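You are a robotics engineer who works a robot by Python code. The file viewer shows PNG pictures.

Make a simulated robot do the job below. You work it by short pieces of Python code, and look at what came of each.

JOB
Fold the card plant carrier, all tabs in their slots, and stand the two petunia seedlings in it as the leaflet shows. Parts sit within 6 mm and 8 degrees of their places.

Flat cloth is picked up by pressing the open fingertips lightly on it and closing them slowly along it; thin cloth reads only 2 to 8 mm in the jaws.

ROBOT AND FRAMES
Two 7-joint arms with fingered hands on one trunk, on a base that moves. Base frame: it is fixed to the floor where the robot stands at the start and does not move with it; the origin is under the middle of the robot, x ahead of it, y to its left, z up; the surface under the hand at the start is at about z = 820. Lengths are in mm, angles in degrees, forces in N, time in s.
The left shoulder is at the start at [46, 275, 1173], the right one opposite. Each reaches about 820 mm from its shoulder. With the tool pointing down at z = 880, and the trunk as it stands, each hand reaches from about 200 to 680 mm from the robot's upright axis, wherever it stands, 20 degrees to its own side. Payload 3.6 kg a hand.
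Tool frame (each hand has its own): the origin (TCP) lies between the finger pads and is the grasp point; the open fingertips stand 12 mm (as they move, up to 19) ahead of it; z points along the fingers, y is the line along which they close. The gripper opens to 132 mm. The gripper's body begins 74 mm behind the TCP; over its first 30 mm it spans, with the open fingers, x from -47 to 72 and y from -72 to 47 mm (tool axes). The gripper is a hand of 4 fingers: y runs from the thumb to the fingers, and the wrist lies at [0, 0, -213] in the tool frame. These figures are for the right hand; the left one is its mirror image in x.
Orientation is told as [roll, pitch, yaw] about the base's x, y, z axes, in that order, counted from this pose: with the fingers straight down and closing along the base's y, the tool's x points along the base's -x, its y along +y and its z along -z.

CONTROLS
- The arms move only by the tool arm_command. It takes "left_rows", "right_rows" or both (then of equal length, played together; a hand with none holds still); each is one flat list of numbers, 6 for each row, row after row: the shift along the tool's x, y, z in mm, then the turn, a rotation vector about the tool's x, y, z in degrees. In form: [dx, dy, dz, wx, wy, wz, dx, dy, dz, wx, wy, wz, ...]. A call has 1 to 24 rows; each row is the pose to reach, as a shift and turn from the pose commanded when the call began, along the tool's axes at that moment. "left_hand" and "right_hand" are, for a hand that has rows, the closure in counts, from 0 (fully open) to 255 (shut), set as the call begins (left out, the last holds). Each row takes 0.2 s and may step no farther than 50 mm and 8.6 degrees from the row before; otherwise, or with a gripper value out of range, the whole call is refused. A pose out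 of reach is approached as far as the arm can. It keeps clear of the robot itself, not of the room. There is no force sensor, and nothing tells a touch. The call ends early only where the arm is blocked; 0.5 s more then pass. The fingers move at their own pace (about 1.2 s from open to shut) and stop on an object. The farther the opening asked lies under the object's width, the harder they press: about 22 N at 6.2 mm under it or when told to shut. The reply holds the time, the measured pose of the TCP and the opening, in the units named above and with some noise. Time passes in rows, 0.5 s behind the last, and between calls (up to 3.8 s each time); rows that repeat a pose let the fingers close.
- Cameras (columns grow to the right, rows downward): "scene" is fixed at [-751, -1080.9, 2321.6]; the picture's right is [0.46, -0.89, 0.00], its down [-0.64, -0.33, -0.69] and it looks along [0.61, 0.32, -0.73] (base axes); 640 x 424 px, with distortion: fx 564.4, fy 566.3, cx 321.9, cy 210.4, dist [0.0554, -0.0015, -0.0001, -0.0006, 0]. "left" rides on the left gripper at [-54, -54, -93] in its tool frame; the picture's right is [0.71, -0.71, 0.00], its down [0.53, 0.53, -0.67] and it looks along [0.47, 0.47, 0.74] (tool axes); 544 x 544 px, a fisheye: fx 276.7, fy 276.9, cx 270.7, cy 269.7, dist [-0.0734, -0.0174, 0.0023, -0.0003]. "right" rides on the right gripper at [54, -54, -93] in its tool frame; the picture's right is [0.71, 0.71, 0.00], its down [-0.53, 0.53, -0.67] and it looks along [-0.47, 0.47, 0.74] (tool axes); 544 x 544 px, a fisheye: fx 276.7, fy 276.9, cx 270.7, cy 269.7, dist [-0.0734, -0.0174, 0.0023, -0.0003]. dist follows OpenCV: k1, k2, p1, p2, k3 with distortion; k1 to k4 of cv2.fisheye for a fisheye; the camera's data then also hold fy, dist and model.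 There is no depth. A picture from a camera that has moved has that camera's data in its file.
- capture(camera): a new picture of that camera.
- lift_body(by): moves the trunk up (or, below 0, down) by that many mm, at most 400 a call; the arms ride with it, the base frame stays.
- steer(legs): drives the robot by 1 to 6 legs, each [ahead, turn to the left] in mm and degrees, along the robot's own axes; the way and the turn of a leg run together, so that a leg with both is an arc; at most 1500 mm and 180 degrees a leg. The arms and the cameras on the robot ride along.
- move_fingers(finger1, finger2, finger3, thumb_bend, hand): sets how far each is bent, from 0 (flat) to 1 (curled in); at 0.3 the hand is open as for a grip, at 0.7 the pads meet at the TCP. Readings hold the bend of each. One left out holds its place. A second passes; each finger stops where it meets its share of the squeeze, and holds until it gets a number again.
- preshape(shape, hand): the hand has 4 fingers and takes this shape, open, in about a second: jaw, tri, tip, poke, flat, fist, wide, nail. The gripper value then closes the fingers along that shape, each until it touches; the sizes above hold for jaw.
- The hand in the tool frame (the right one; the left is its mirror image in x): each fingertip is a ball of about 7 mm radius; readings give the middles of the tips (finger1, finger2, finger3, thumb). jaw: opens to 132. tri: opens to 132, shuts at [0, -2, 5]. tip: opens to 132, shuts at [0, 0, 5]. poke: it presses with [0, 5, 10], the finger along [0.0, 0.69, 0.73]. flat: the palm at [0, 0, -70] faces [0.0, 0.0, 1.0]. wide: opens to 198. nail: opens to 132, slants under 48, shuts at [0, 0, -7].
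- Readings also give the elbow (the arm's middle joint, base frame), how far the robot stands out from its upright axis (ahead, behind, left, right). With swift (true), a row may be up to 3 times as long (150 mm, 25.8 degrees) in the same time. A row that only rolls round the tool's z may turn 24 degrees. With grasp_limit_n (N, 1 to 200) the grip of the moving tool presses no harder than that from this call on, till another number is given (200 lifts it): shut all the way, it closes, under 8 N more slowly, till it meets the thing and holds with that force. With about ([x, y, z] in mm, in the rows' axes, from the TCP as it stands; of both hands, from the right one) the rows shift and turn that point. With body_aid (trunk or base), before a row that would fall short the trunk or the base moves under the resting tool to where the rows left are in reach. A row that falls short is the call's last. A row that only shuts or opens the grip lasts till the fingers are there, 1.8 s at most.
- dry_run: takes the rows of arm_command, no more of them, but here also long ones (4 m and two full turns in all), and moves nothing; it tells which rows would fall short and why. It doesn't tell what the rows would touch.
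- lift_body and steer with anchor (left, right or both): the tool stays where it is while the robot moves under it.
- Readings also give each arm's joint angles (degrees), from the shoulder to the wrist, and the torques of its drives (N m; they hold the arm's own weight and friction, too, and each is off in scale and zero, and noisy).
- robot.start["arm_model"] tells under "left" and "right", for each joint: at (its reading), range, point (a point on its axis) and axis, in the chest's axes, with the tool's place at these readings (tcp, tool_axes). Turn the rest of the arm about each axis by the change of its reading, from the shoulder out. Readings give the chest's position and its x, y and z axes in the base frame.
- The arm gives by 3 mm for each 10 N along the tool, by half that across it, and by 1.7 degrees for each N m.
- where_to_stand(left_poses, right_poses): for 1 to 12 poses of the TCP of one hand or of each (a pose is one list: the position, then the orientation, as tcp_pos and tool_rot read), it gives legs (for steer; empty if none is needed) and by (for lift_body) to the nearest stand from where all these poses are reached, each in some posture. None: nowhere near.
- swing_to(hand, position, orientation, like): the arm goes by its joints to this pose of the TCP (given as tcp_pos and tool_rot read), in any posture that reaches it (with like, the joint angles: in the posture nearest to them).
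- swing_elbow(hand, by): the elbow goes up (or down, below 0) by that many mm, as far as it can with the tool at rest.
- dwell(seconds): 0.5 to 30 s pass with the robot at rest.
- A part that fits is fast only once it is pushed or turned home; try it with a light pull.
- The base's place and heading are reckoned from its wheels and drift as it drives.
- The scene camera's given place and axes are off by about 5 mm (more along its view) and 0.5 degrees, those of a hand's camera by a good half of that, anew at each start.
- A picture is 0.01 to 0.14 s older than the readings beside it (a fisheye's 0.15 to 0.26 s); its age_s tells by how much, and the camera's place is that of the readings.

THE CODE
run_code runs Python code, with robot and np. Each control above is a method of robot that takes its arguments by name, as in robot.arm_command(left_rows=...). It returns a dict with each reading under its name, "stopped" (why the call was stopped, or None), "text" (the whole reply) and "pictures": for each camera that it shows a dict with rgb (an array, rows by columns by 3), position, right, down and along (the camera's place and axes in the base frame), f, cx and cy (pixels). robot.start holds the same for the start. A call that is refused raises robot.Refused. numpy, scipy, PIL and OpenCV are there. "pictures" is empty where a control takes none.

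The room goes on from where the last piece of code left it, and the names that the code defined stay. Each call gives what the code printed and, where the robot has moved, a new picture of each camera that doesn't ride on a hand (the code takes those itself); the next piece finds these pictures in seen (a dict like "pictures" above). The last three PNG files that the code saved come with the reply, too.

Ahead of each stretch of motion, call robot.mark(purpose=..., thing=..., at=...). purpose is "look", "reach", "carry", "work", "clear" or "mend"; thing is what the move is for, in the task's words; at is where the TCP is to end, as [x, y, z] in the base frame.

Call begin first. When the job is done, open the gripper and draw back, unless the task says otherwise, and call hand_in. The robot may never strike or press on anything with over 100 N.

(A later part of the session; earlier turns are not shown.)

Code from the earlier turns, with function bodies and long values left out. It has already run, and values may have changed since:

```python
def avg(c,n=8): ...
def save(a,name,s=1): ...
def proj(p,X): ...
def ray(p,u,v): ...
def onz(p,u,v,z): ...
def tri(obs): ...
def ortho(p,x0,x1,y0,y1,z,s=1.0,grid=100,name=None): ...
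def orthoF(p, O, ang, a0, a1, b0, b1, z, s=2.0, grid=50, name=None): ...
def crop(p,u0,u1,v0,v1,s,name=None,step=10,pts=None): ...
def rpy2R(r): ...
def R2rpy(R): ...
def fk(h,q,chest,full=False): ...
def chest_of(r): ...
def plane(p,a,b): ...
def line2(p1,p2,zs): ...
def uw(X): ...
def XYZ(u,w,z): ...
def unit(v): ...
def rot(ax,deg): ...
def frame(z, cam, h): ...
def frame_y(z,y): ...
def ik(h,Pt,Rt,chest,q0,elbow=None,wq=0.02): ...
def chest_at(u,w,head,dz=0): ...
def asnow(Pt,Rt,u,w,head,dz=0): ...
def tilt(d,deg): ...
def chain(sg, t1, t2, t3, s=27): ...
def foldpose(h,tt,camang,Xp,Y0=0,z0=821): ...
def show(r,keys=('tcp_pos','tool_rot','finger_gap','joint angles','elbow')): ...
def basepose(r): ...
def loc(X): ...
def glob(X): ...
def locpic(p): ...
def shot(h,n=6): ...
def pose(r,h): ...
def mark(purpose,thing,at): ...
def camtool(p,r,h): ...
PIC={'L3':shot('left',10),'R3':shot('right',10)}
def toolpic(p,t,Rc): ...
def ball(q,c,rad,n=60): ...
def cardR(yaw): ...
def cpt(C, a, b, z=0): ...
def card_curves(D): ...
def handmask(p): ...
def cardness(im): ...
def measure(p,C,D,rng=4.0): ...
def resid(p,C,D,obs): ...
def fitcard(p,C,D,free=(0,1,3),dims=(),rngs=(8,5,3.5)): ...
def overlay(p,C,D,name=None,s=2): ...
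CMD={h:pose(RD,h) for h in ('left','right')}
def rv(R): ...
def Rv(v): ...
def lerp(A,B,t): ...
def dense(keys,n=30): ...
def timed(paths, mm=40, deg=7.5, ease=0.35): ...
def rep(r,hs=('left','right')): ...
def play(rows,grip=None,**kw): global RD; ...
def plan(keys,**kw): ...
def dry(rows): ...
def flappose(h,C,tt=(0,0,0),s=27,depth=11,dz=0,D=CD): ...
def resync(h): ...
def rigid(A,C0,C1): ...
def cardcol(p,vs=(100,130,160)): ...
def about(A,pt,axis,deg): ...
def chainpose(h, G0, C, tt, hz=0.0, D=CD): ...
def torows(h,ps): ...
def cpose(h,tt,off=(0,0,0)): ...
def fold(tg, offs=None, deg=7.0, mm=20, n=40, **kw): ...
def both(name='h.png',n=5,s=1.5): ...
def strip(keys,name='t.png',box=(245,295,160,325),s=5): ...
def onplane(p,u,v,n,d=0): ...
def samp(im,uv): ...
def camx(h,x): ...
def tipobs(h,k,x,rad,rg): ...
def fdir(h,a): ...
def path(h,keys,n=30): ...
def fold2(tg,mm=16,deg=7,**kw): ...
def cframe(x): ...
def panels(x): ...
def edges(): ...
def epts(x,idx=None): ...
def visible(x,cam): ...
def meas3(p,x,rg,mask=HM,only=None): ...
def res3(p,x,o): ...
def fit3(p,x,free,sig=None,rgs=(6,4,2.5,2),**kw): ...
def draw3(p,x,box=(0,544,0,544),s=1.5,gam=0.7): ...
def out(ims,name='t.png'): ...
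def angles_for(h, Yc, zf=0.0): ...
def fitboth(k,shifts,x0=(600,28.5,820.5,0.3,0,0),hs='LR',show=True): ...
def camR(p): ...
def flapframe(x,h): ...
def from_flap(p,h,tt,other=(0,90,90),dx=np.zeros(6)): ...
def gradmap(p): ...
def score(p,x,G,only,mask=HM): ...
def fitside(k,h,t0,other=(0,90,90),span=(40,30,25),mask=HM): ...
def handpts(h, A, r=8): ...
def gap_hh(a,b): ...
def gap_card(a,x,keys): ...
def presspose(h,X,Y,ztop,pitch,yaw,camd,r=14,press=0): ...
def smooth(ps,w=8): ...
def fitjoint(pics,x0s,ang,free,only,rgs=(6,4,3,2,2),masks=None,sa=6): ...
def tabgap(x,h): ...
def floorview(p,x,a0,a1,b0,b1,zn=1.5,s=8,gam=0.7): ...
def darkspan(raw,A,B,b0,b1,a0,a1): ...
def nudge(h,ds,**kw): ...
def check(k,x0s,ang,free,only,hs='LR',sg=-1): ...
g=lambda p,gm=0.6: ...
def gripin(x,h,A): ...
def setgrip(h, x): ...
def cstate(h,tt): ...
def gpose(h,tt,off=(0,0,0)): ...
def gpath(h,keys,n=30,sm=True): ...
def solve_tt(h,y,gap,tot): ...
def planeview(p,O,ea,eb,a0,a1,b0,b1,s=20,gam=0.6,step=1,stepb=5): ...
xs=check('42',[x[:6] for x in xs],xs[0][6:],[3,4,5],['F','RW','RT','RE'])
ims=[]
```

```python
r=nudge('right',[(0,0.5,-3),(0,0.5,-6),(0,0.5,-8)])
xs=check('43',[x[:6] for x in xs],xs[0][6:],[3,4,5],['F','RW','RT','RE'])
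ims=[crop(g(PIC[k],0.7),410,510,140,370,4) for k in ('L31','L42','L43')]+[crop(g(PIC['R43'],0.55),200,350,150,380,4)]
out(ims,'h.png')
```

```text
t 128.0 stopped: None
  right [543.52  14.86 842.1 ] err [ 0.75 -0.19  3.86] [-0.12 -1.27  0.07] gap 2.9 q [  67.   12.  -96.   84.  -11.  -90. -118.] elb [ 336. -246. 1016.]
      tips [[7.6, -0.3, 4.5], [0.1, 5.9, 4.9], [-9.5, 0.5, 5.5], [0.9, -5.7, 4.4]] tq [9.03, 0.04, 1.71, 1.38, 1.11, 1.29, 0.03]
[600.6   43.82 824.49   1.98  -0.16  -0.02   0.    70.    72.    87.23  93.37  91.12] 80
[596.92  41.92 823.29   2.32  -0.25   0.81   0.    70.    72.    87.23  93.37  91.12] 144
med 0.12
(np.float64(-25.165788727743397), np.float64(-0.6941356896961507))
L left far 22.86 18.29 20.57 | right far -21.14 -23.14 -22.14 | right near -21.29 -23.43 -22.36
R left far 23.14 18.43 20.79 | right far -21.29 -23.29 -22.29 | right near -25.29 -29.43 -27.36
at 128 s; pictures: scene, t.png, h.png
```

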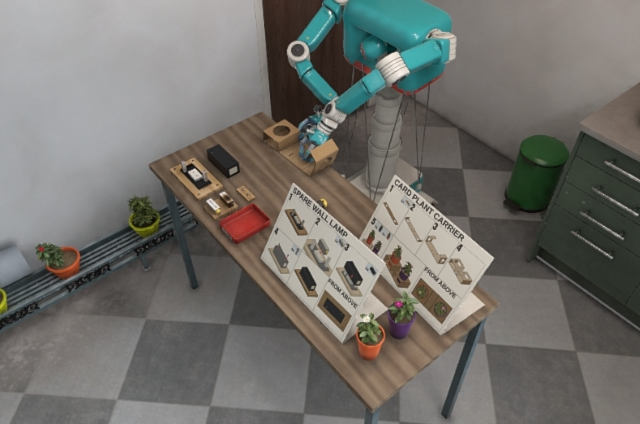

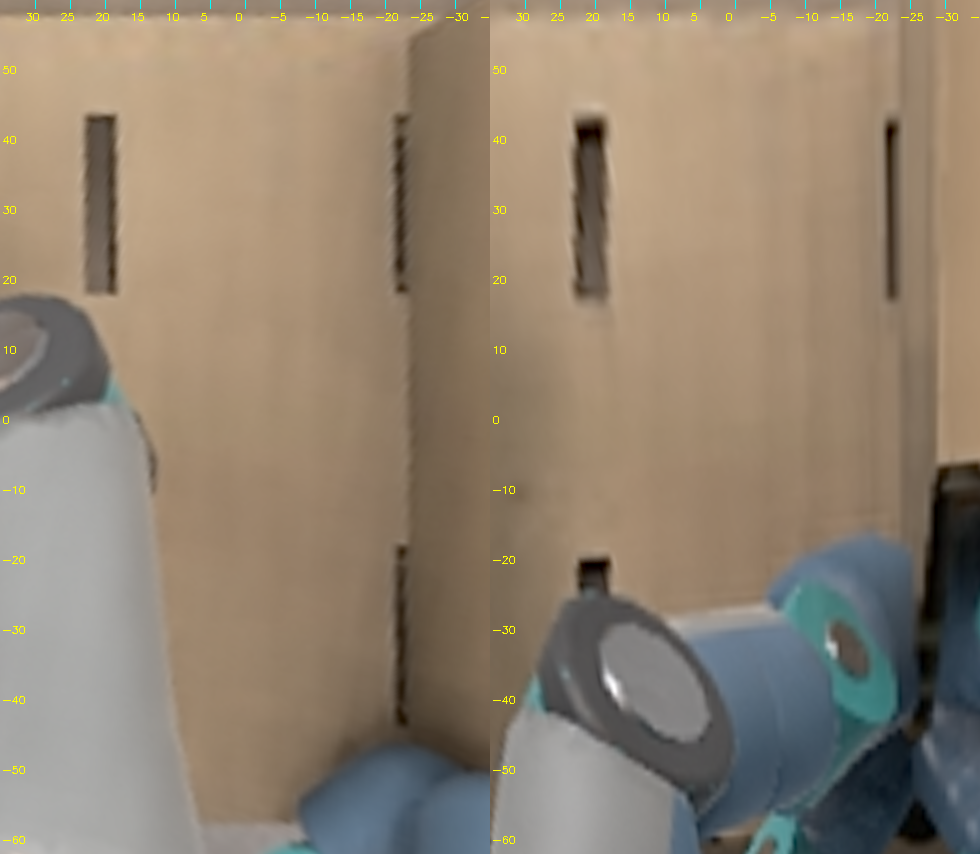

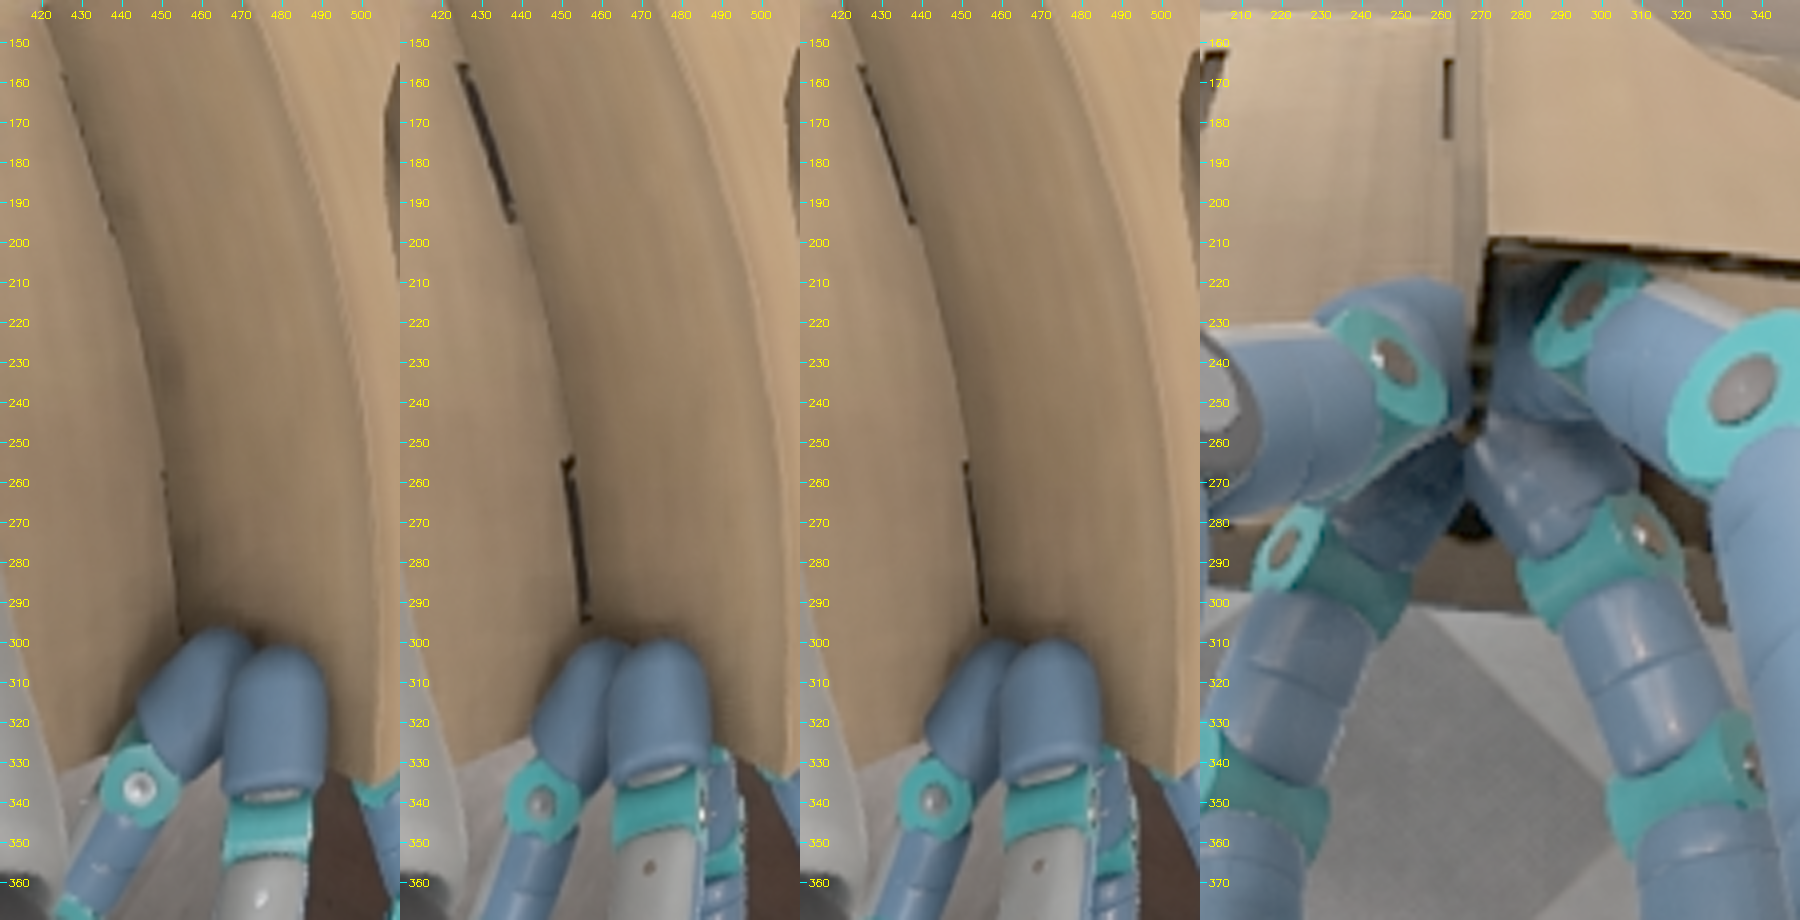

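```python
mark('clear','right end flap',CMD['right'][0]+[-30,0,5])
r=nudge('right',[(0,0,5)])
RD=robot.move_fingers(finger2=0.685,finger3=0.645,thumb_bend=0.62,hand='right');rep(RD,['right']);print(RD['right_bend'])
xs=check('44',[x[:6] for x in xs],xs[0][6:],[3,4,5],['F','RW','RT','RE'])
ims=[crop(g(PIC[k],0.7),410,510,140,370,4) for k in ('L31','L43','L44')]+[crop(g(PIC['R44'],0.55),200,350,150,380,4)]
out(ims,'h.png')
```

```text
t 128.7 stopped: None
  right [543.61  14.9  842.3 ] err [ 0.84 -0.14 -0.94] [-0.06 -0.77 -0.07] gap 2.8 q [  67.   12.  -96.   84.  -10.  -90. -118.] elb [ 337. -247. 1016.]
      tips [[7.0, 0.0, 4.7], [0.1, 5.9, 4.9], [-9.5, 0.5, 5.5], [0.9, -5.7, 4.4]] tq [13.49, -0.2, 4.22, 1.62, -0.22, 0.38, 0.04]
t 129.9 stopped: None
  right [543.22  14.36 842.4 ] err [ 0.45 -0.69 -0.84] [ 0.11 -0.31 -0.22] gap 6.0 q [  67.   12.  -96.   85.  -10.  -89. -118.] elb [ 339. -250. 1017.]
      tips [[8.7, 0.2, 6.2], [-0.2, 10.8, 5.4], [-13.4, -0.4, 1.6], [-0.5, -19.2, 4.4]] tq [13.48, 0.09, 3.72, 1.59, -0.35, 0.69, -0.07]
[0.68, 0.68, 0.68, 0.61]
[599.76  43.08 823.57   2.01  -0.07   0.02   0.    70.    72.    87.35  93.21  91.68] 81
[598.56  42.69 822.24   2.37  -0.09   0.88   0.    70.    72.    87.35  93.21  91.68] 152
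med 0.12
(np.float64(-25.490017216087825), np.float64(-0.5956910280577296))
L left far 22.86 18.29 20.57 | right far -21.14 -23.29 -22.21 | right near -21.29 -23.43 -22.36
R left far 23.29 18.57 20.93 | right far -21.14 -23.0 -22.07 | right near -25.43 -27.86 -26.64
at 130 s; pictures: scene, t.png, h.png
```

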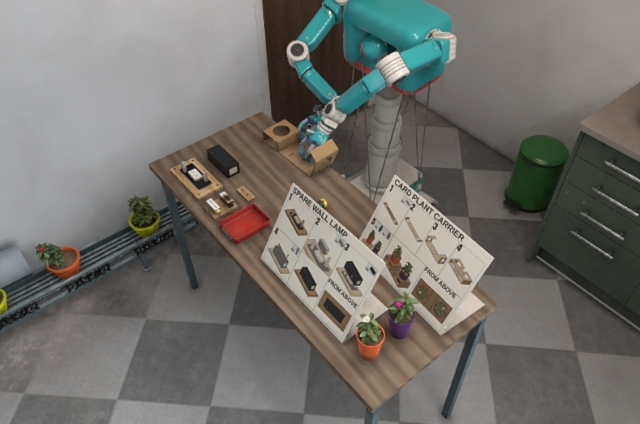

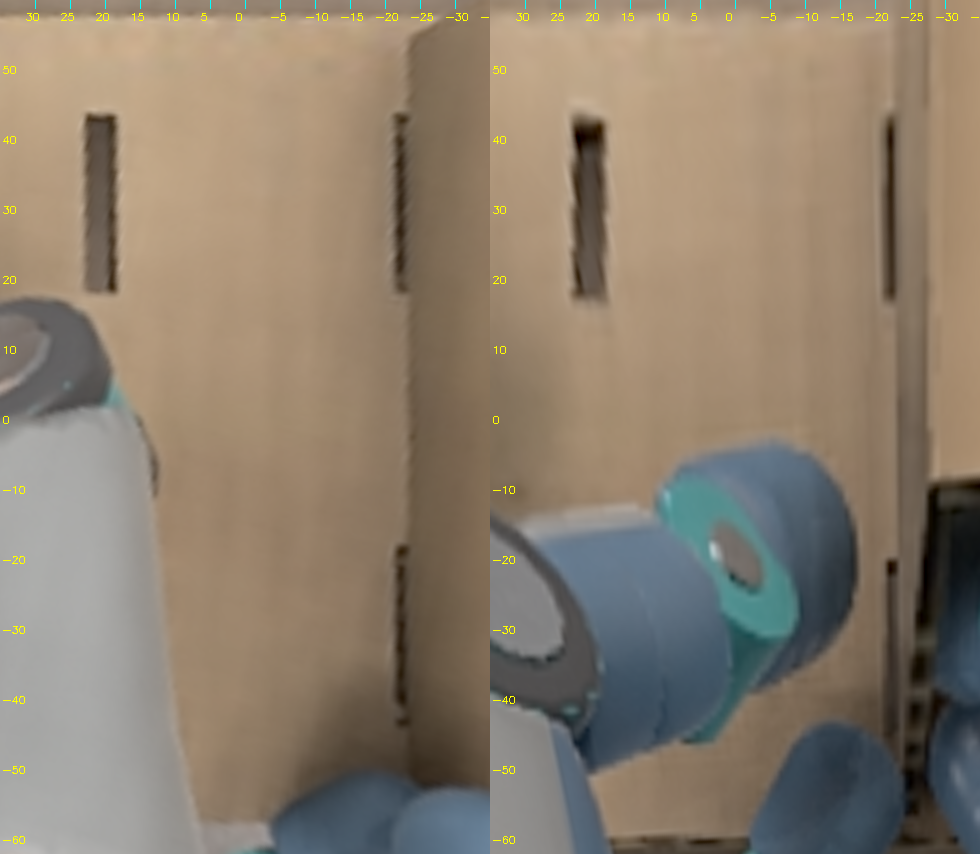

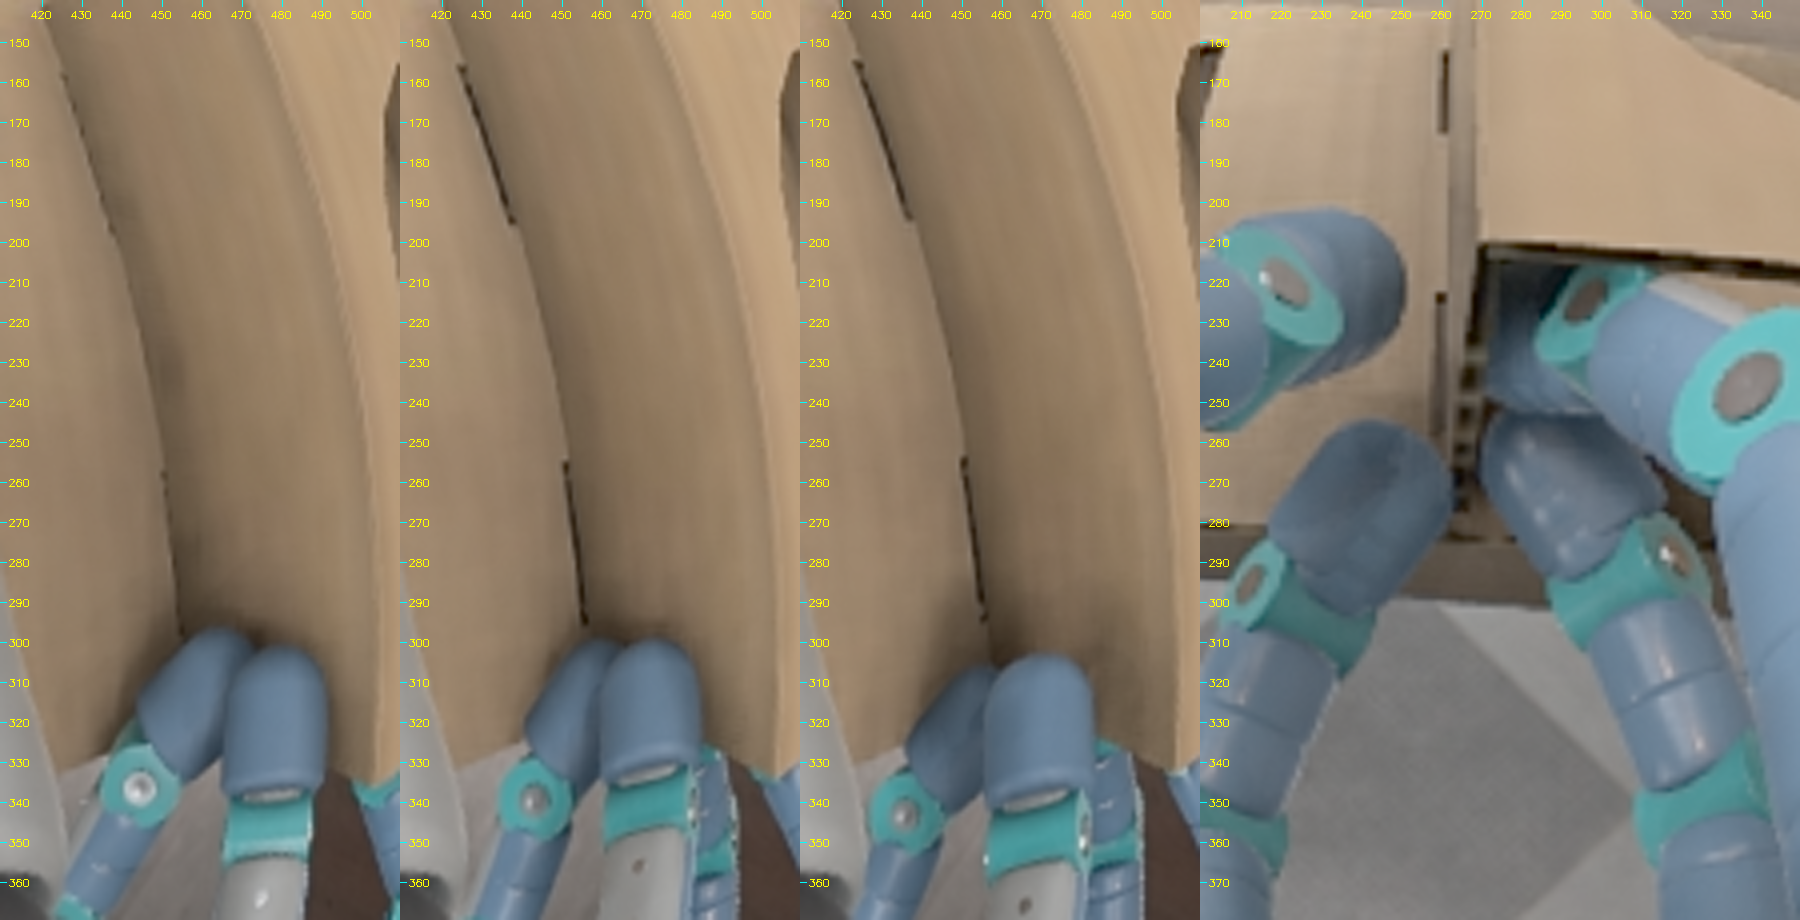

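```python
xL=xs[0].copy();xL[4:6]=0;xL[2]=822.5;xL[1]=42.2;xL[9:]=[88,92,90]
def flapgrasp(h,x,s=28,b=-50.5,pit=10,back=0):
    pn,eb=panels(x);p,d,n,L=pn[h[0].upper()+'E'];z=np.cos(np.radians(pit))*eb+np.sin(np.radians(pit))*d
    return p+s*d+(b-back)*eb-5*z,frame(z,-d,h)
GLp=flapgrasp('left',xL,back=35);GLg=flapgrasp('left',xL)
PR=presspose('right',632,2,874,52,12,[0,0,1]);PRh=(PR[0]+[0,0,12],PR[1])
A=CMD['right'];B=CMD['left']
kr=[A,(A[0]+[-14,0,0],A[1]),(A[0]+[-28,-3,12],A[1]),((A[0]+[-10,-12,62]),lerp(A,PRh,0.45)[1]),(PRh[0]+[-35,0,14],lerp(A,PRh,0.9)[1]),PRh]
kl=[B,B,(B[0]+[-3,0,16],B[1]),(np.array([555,135,895.]),lerp(B,GLp,0.25)[1]),(np.array([505,175,925.]),lerp(B,GLp,0.65)[1]),GLp]
pr_=smooth(dense(kr,20),6);pl_=smooth(dense(kl,20),6)
rows=timed({'left':pl_,'right':pr_},mm=25,deg=8);print(len(rows['left']),GLp[0],PR[0])
allk=['F','LW','LT','LE','RW','RT','RE']
for a,b in zip(rows['left'],rows['right']):
    ha,hb=handpts('left',a,18),handpts('right',b,14)
    print(a[0].round(0),b[0].round(0),'hh',round(gap_hh(ha,hb)),'Lcard',round(gap_card(ha,xL,allk),1),'Rcard',round(gap_card(hb,xL,allk),1))
dry({h:v[:24] for h,v in rows.items()})
```

```text
21 [502.95 223.04 933.17] [636.62   2.98 891.03]
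[602. 126. 836.] [534.  15. 843.] hh 52 Lcard -7.3 Rcard -0.4
[600. 126. 847.] [519.  13. 851.] hh 60 Lcard 3.4 Rcard 9.8
[590. 128. 861.] [519.  10. 866.] hh 63 Lcard 15.9 Rcard 8.9
[580. 130. 871.] [523.   8. 877.] hh 66 Lcard 12.6 Rcard 8.3
[570. 132. 880.] [527.   6. 888.] hh 67 Lcard 11.8 Rcard 8.9
[561. 135. 889.] [532.   5. 897.] hh 69 Lcard 9.7 Rcard 9.7
[553. 138. 895.] [539.   4. 903.] hh 73 Lcard 11.1 Rcard 11.2
[545. 143. 901.] [547.   3. 907.] hh 81 Lcard 15.7 Rcard 13.7
[538. 148. 905.] [556.   3. 909.] hh 85 Lcard 20.4 Rcard 16.1
[531. 154. 909.] [566.   3. 911.] hh 90 Lcard 24.9 Rcard 17.9
[524. 160. 913.] [575.   3. 912.] hh 97 Lcard 25.1 Rcard 19.7
[518. 165. 917.] [584.   3. 914.] hh 106 Lcard 21.9 Rcard 21.5
[512. 171. 921.] [593.   3. 915.] hh 115 Lcard 19.4 Rcard 22.5
[508. 178. 924.] [601.   3. 915.] hh 125 Lcard 18.4 Rcard 22.7
[505. 184. 926.] [608.   3. 914.] hh 136 Lcard 16.9 Rcard 22.0
[504. 192. 928.] [614.   3. 912.] hh 146 Lcard 15.4 Rcard 20.2
[504. 199. 929.] [619.   3. 910.] hh 155 Lcard 15.3 Rcard 18.1
[504. 207. 930.] [625.   3. 908.] hh 162 Lcard 16.1 Rcard 15.9
[503. 215. 932.] [631.   3. 905.] hh 168 Lcard 17.7 Rcard 13.8
[503. 220. 933.] [635.   3. 904.] hh 173 Lcard 19.5 Rcard 12.2
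[503. 223. 933.] [637.   3. 903.] hh 175 Lcard 20.4 Rcard 11.4
every row is in reach
left fingertips at the last pose, as now bent (base frame): [[885.0, -349.0, 919.0], [895.0, -336.0, 931.0], [889.0, -347.0, 947.0], [879.0, -361.0, 935.0]]
right fingertips at the last pose, as now bent (base frame): [[869.0, -87.0, 901.0], [881.0, -89.0, 893.0], [880.0, -106.0, 895.0], [859.0, -105.0, 907.0]]
at 130 s; pictures: scene
```

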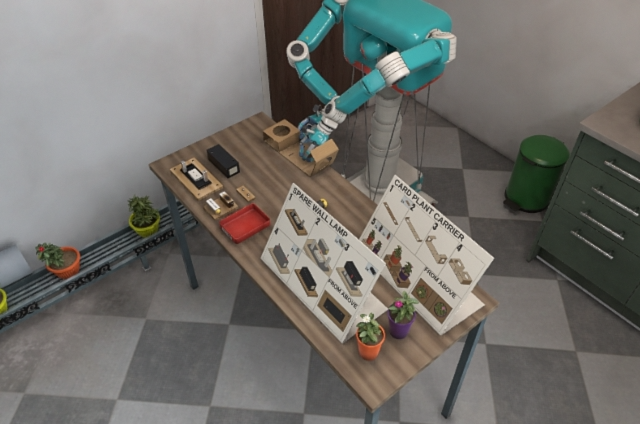

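```python
rows['right']=[(A[0]+[-4,0,0],A[1])]+rows['right'];rows['left']=[B]+rows['left']
rows['right'][1]=(A[0]+[-12,0,0],A[1])
mark('reach','left end flap',GLp[0])
r=play(rows)
l,r_=both('h.png',6,1.7);PIC['L45'],PIC['R45']=l,r_
```

```text
t 135.5 stopped: None
  left [503.75 222.26 932.5 ] err [ 0.81 -0.79 -0.67] [ 0.19 -0.06  0.01] gap 15.0 q [ 18.  42. -48. 118. -56. -50.  -6.] elb [115. 472. 919.]
      tips [[-13.9, -0.3, 5.1], [0.1, 14.4, 4.9], [14.4, -0.2, 5.9], [-0.7, -14.7, 5.4]] tq [6.36, 5.81, 3.92, 4.66, -0.37, -0.14, -0.1]
  right [637.38   4.92 902.1 ] err [ 0.76  1.94 -0.93] [ 0.08 -0.58 -0.03] gap 6.6 q [  79.   21.  -74.   71.   46.  -64. -160.] elb [ 370. -273. 1104.]
      tips [[7.1, 0.4, 6.0], [0.0, 9.7, 4.6], [-15.9, 0.5, 4.7], [-0.4, -18.9, 4.6]] tq [17.56, 2.23, 4.63, 0.39, -0.3, 0.18, -0.01]
at 136 s; pictures: scene, h.png
```

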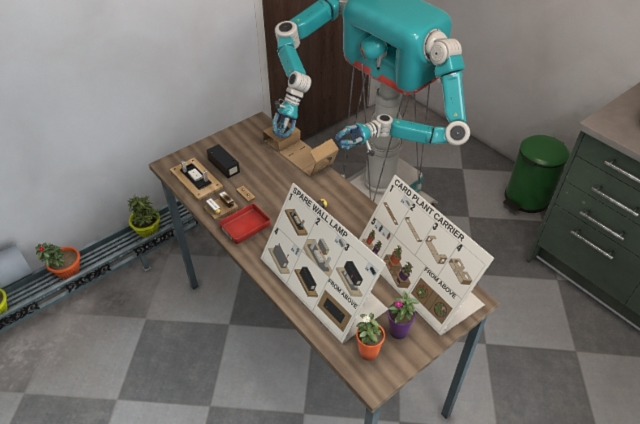

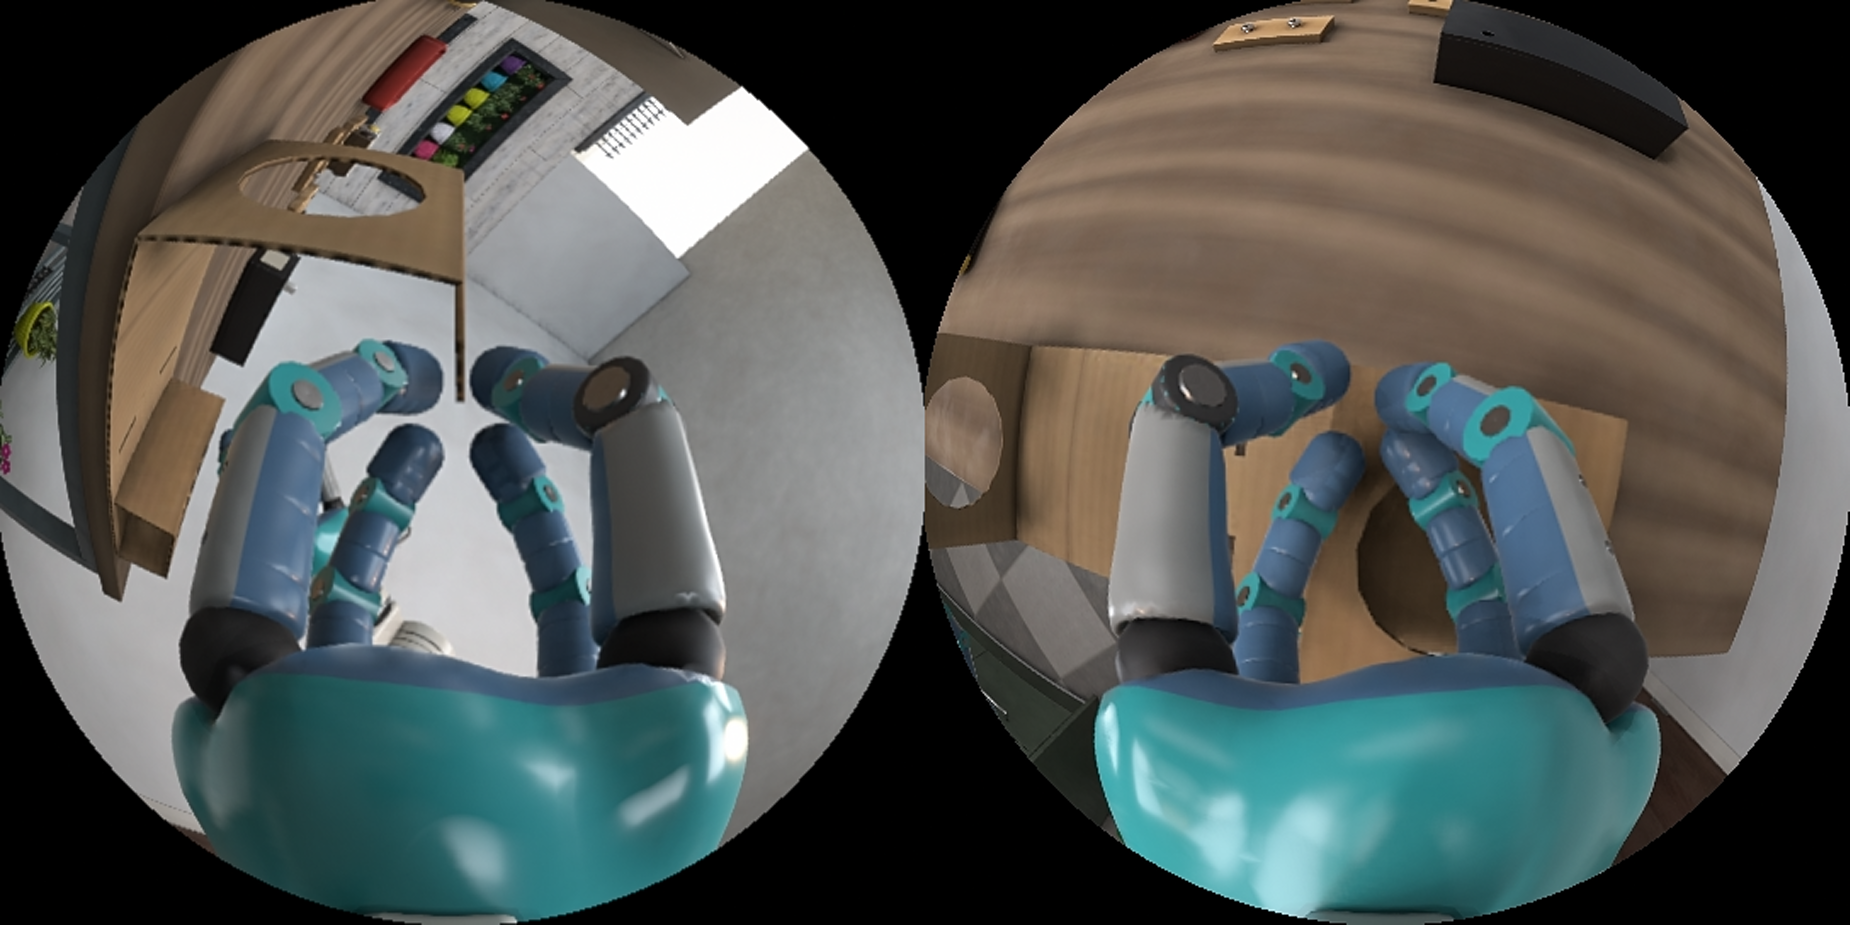

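```python
xs=fitjoint([PIC['L45'],PIC['R45']],[xL[:6],xL[:6]],xL[6:],[1,2,3,4,5],['F','LW','LT','LE','RW','RT','RE'],rgs=(5,4,3,2,2))
out([draw3(PIC['L45'],xs[0]),draw3(PIC['R45'],xs[1])],'h.png')
print(tabgap(xs[0],'R'))
out([crop(g(PIC['L45'],0.6),40,150,190,360,6),draw3(PIC['L45'],xs[0],(40,150,190,360),6)])
print(gripin(xs[0],'left',pose(RD,'left')))
```

```text
[599.42  41.22 821.56   1.84  -0.15   1.01   0.    70.6   72.43  89.04  91.26  91.46] 275
[597.06  40.28 824.69   2.44  -0.31  -0.2    0.    70.6   72.43  89.04  91.26  91.46] 106
med 0.19
(np.float64(-23.616930360783922), np.float64(-0.09828301259348304))
(array([ 25.91, -91.74,   0.12]), array([[ 0.69,  0.7 ,  0.18],
       [-0.14, -0.12,  0.98],
       [-0.71,  0.7 , -0.02]]))
at 136 s; pictures: h.png, t.png
```

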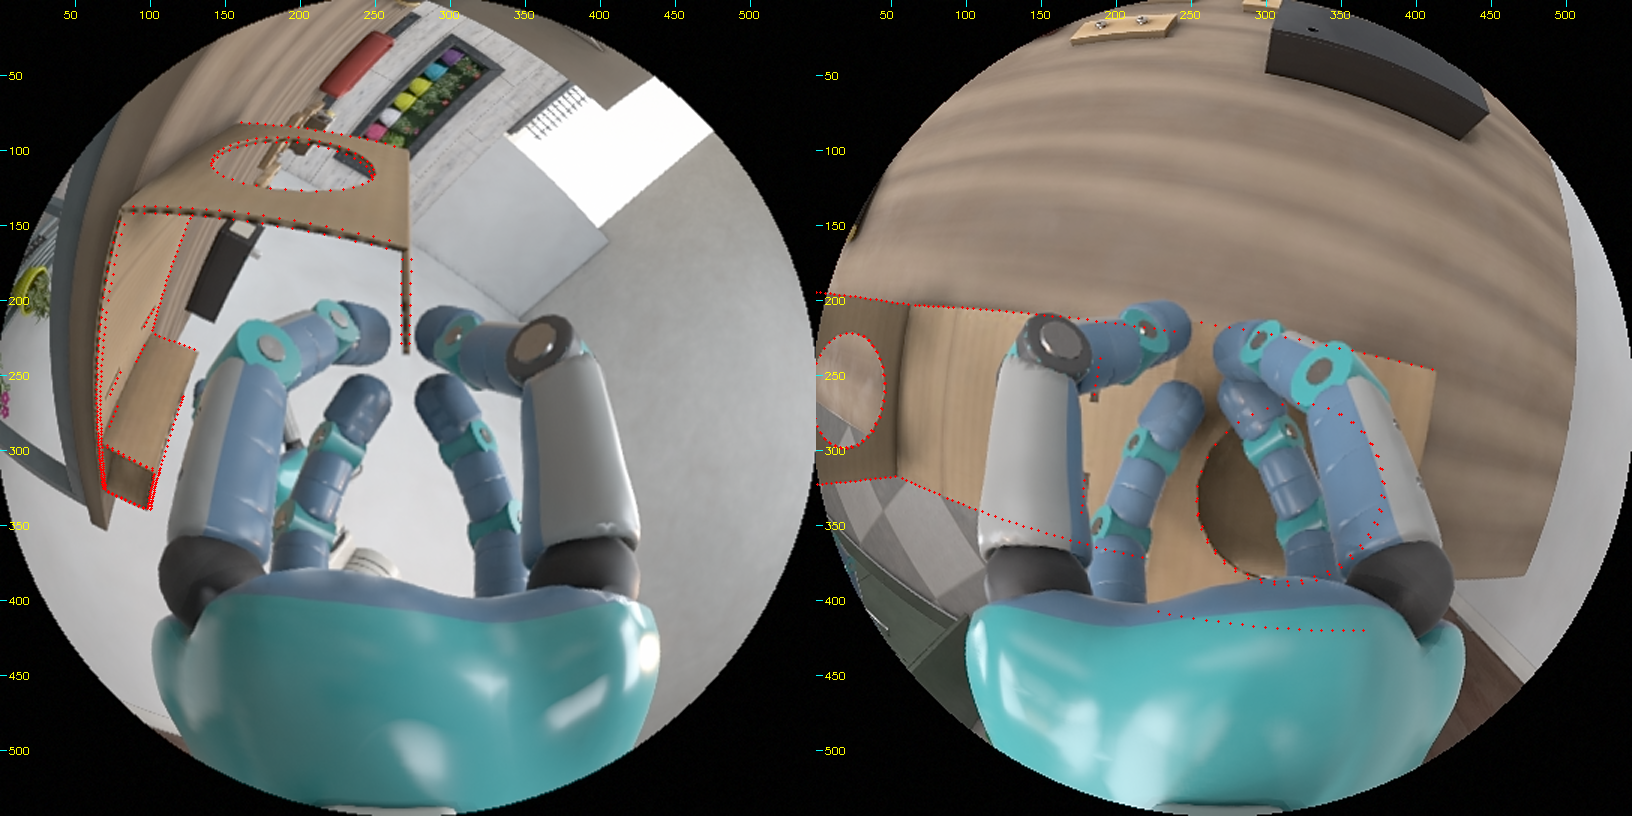

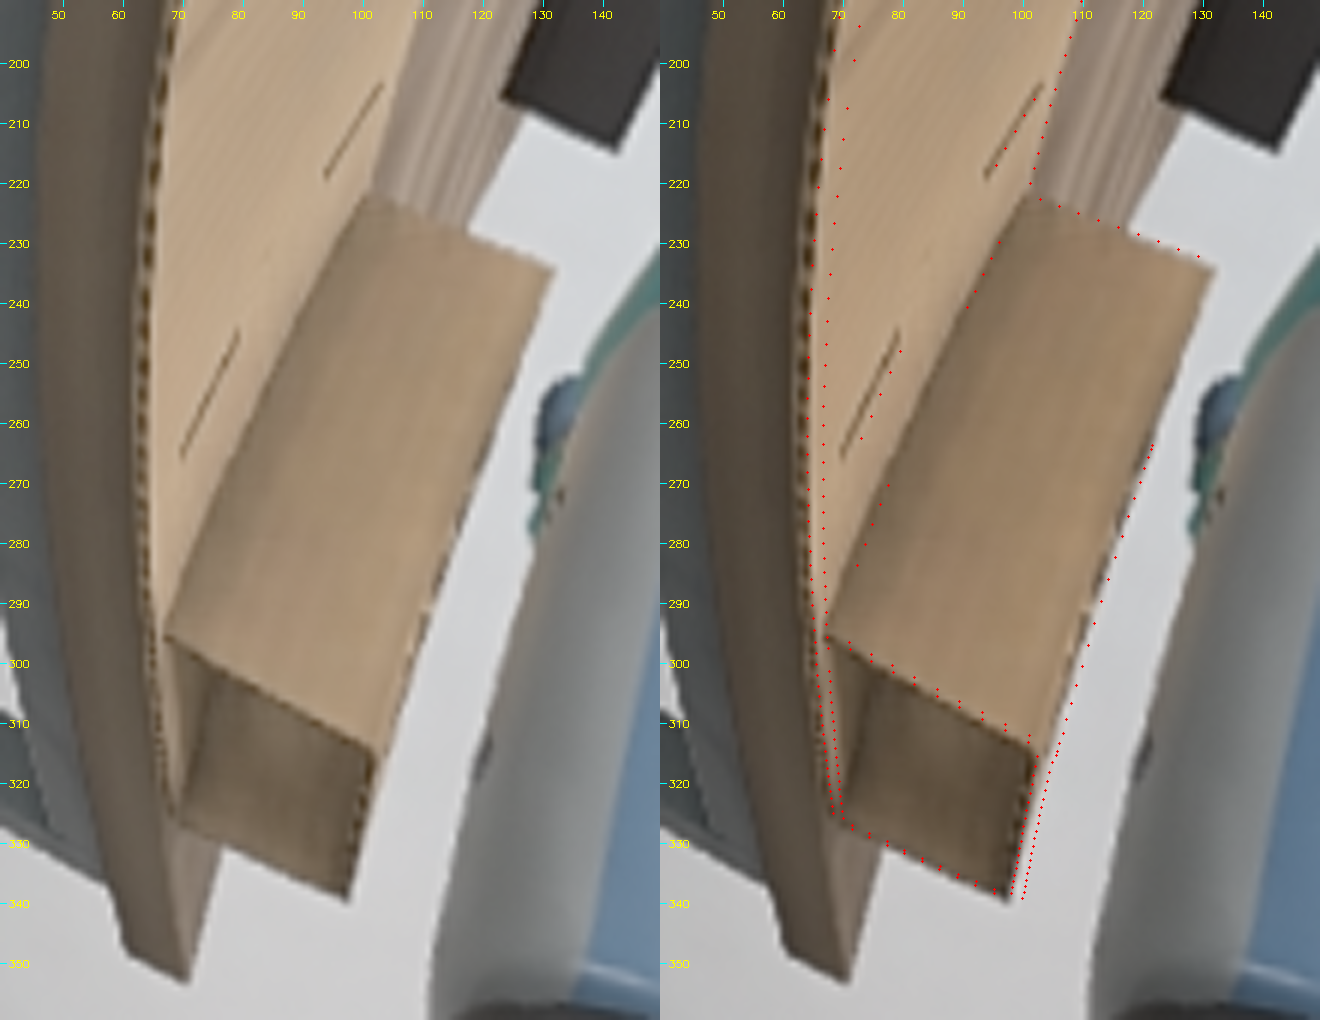

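```python
p0,R0_=flapframe(xs[0],'L');gi=gripin(xs[0],'left',pose(RD,'left'))[0]
dL=R0_@(np.array([27.3,-55.0,0])-gi);print(dL)
A=CMD['left'];B=CMD['right'];PRp=(PR[0]+[-1,-1.5,-4.5],PR[1])
ts=(0.2,0.55,0.85,1.0)
mark('reach','left end flap',A[0]+dL)
r=play({'left':[(A[0]+dL*t,A[1]) for t in ts],'right':[lerp(B,PRp,t) for t in (0.15,0.5,0.8,1.0)]},grip={'left':205,'right':225})
l,r_=both('h.png',4,1.7)
```

```text
[36.77  0.15  0.29]
t 136.8 stopped: None
  left [539.74 223.09 934.  ] err [ 0.03 -0.1   0.54] [ 0.19 -0.06  0.01] gap 25.0 q [ 23.  41. -48. 111. -54. -48.  -4.] elb [141. 466. 925.]
      tips [[-20.0, 0.1, 5.1], [0.9, 19.8, 4.8], [19.8, -0.5, 6.1], [0.2, -19.6, 5.2]] tq [8.26, 5.2, 4.17, 4.58, -0.34, -0.2, -0.12]
  right [636.5    2.31 888.1 ] err [0.88 0.83 1.57] [ 0.02 -0.66 -0.03] gap 16.1 q [  78.   21.  -75.   71.   45.  -63. -159.] elb [ 367. -277. 1098.]
      tips [[13.5, 0.1, 5.0], [-0.2, 12.5, 3.8], [-12.0, -0.5, 4.1], [0.1, -15.0, 4.6]] tq [14.19, 1.33, 2.98, 0.54, 0.25, -0.13, -0.01]
at 137 s; pictures: scene, h.png
```

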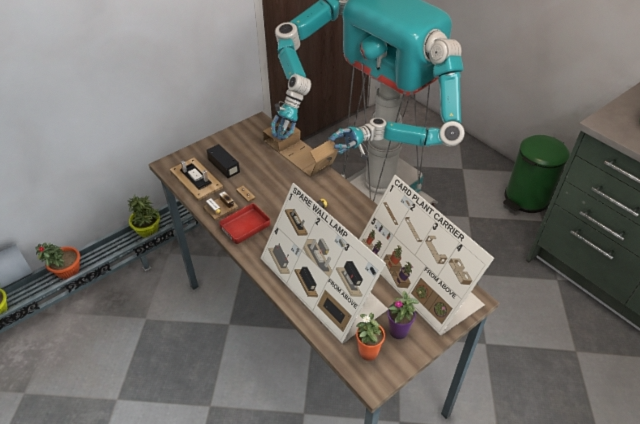

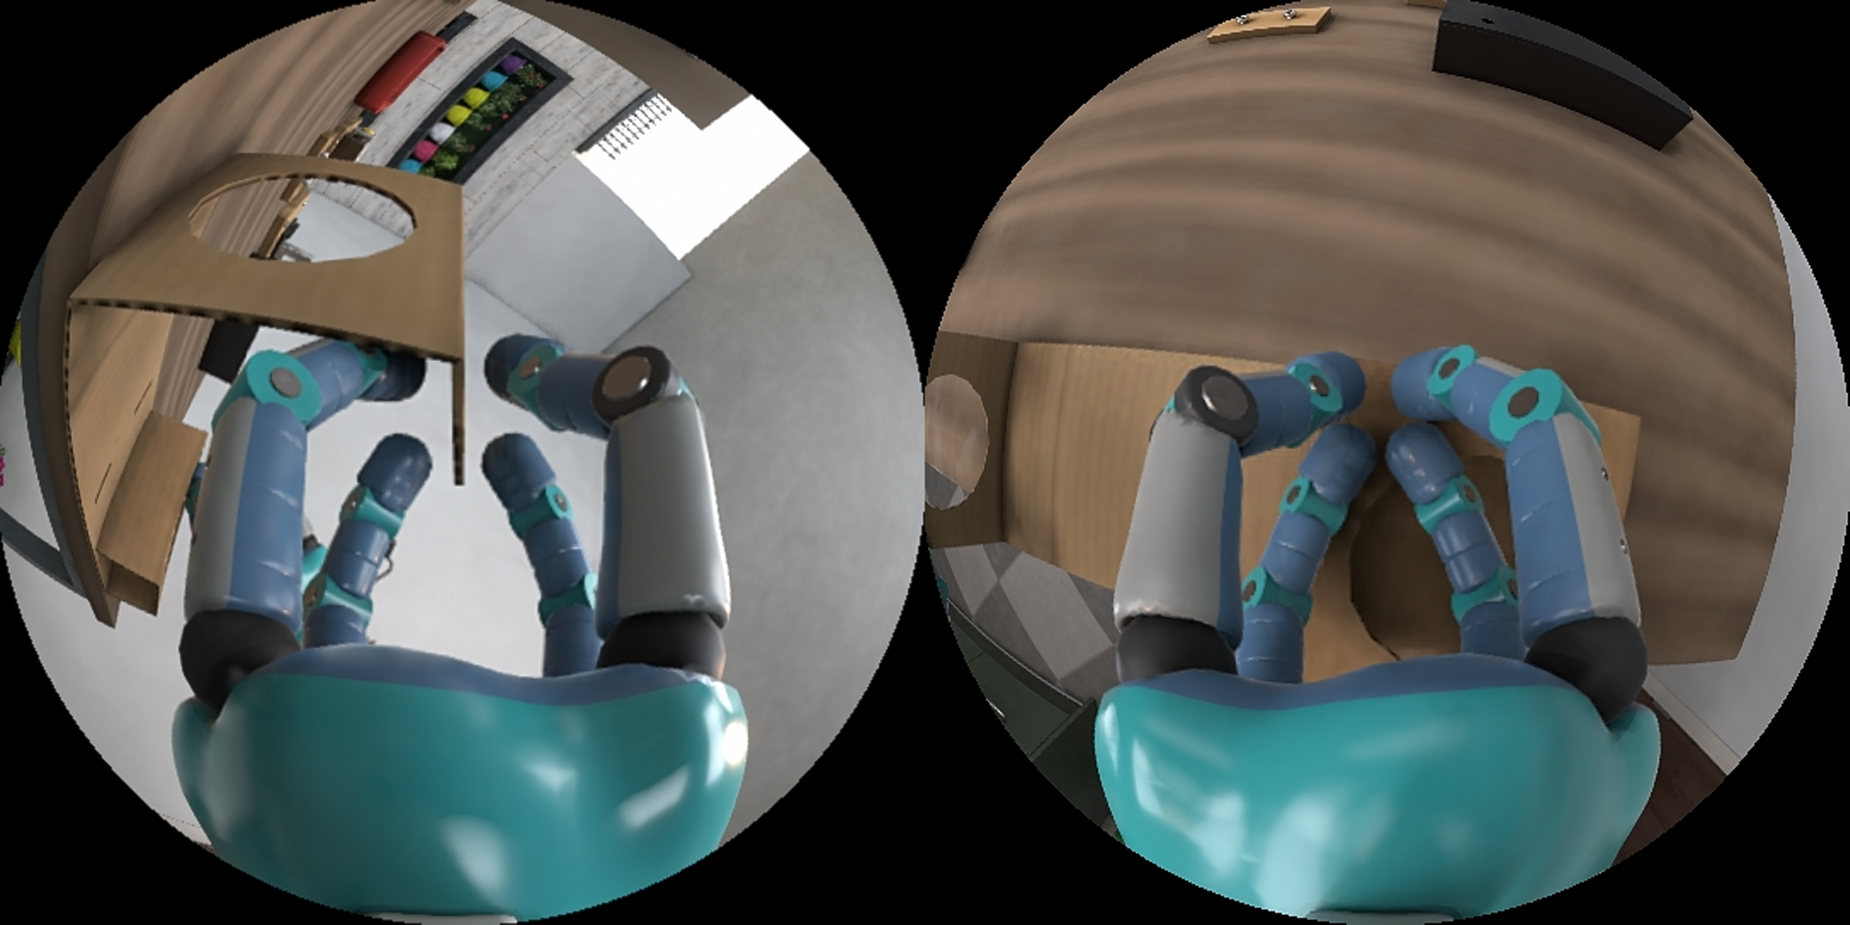

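```python
PIC['L46'],PIC['R46']=l,r_
xs=fitjoint([PIC['L46'],PIC['R46']],[x[:6] for x in xs],xs[0][6:],[1,2,3,4,5],['F','LW','LT','LE','RW','RT','RE'],rgs=(4,3,2,2))
gi=gripin(xs[0],'left',pose(RD,'left'))[0];print(gi)
if abs(gi[0]-27.3)<2 and abs(gi[1]+55)<2:
    A=CMD['left'];B=CMD['right'];B2=(B[0]+[0,0,-2.5],B[1])
    r=play({'left':[A,A],'right':[B2,B2]},grip={'left':255})
    PIC['L47'],PIC['R47']=shot('left'),shot('right')
    xs=fitjoint([PIC['L47'],PIC['R47']],[x[:6] for x in xs],xs[0][6:],[0,1,2,3,4,5],['F','LW','LT','LE','RW','RT','RE'],rgs=(4,3,2,2))
    print(gripin(xs[0],'left',pose(RD,'left')))
    out([draw3(PIC['L47'],xs[0]),draw3(PIC['R47'],xs[1])],'h.png')
```

```text
[600.75  42.15 819.94   2.15   0.1    0.89   0.    70.34  72.25  89.16  92.43  96.37] 276
[598.23  40.46 824.87   2.51  -0.45  -0.41   0.    70.34  72.25  89.16  92.43  96.37] 100
med 0.17
[ 28.55 -55.92  -1.72]
t 138.5 stopped: None
  left [540.   223.68 933.3 ] err [ 0.28  0.49 -0.16] [ 0.11 -0.    0.01] gap 2.6 q [ 23.  41. -48. 111. -54. -48.  -4.] elb [140. 465. 929.]
      tips [[-8.0, 0.1, 5.1], [0.0, 7.5, 4.5], [7.6, -0.1, 5.1], [0.4, -5.7, 5.5]] tq [7.53, 5.93, 4.16, 4.28, -0.26, -0.13, -0.09]
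  right [635.72   3.14 888.8 ] err [0.1  1.66 4.77] [ 0.01 -0.52  0.13] gap 16.0 q [  78.   21.  -75.   70.   45.  -63. -160.] elb [ 366. -274. 1096.]
      tips [[13.5, 0.1, 5.0], [0.3, 12.9, 4.7], [-14.2, 0.4, 5.1], [0.1, -15.0, 4.6]] tq [10.4, 1.26, 1.09, 1.22, 0.84, -0.8, 0.01]
[598.73  41.98 820.28   2.11  -0.05   1.14  -0.86  71.36  72.22  89.14  91.43  91.14] 258
[597.6   41.9  825.02   2.6   -0.03  -0.35  -0.86  71.36  72.22  89.14  91.43  91.14] 102
med 0.18
(array([ 28.  , -54.25,  -2.07]), array([[ 0.69,  0.7 ,  0.19],
       [-0.14, -0.12,  0.98],
       [-0.71,  0.7 , -0.02]]))
at 138 s; pictures: scene, h.png
```

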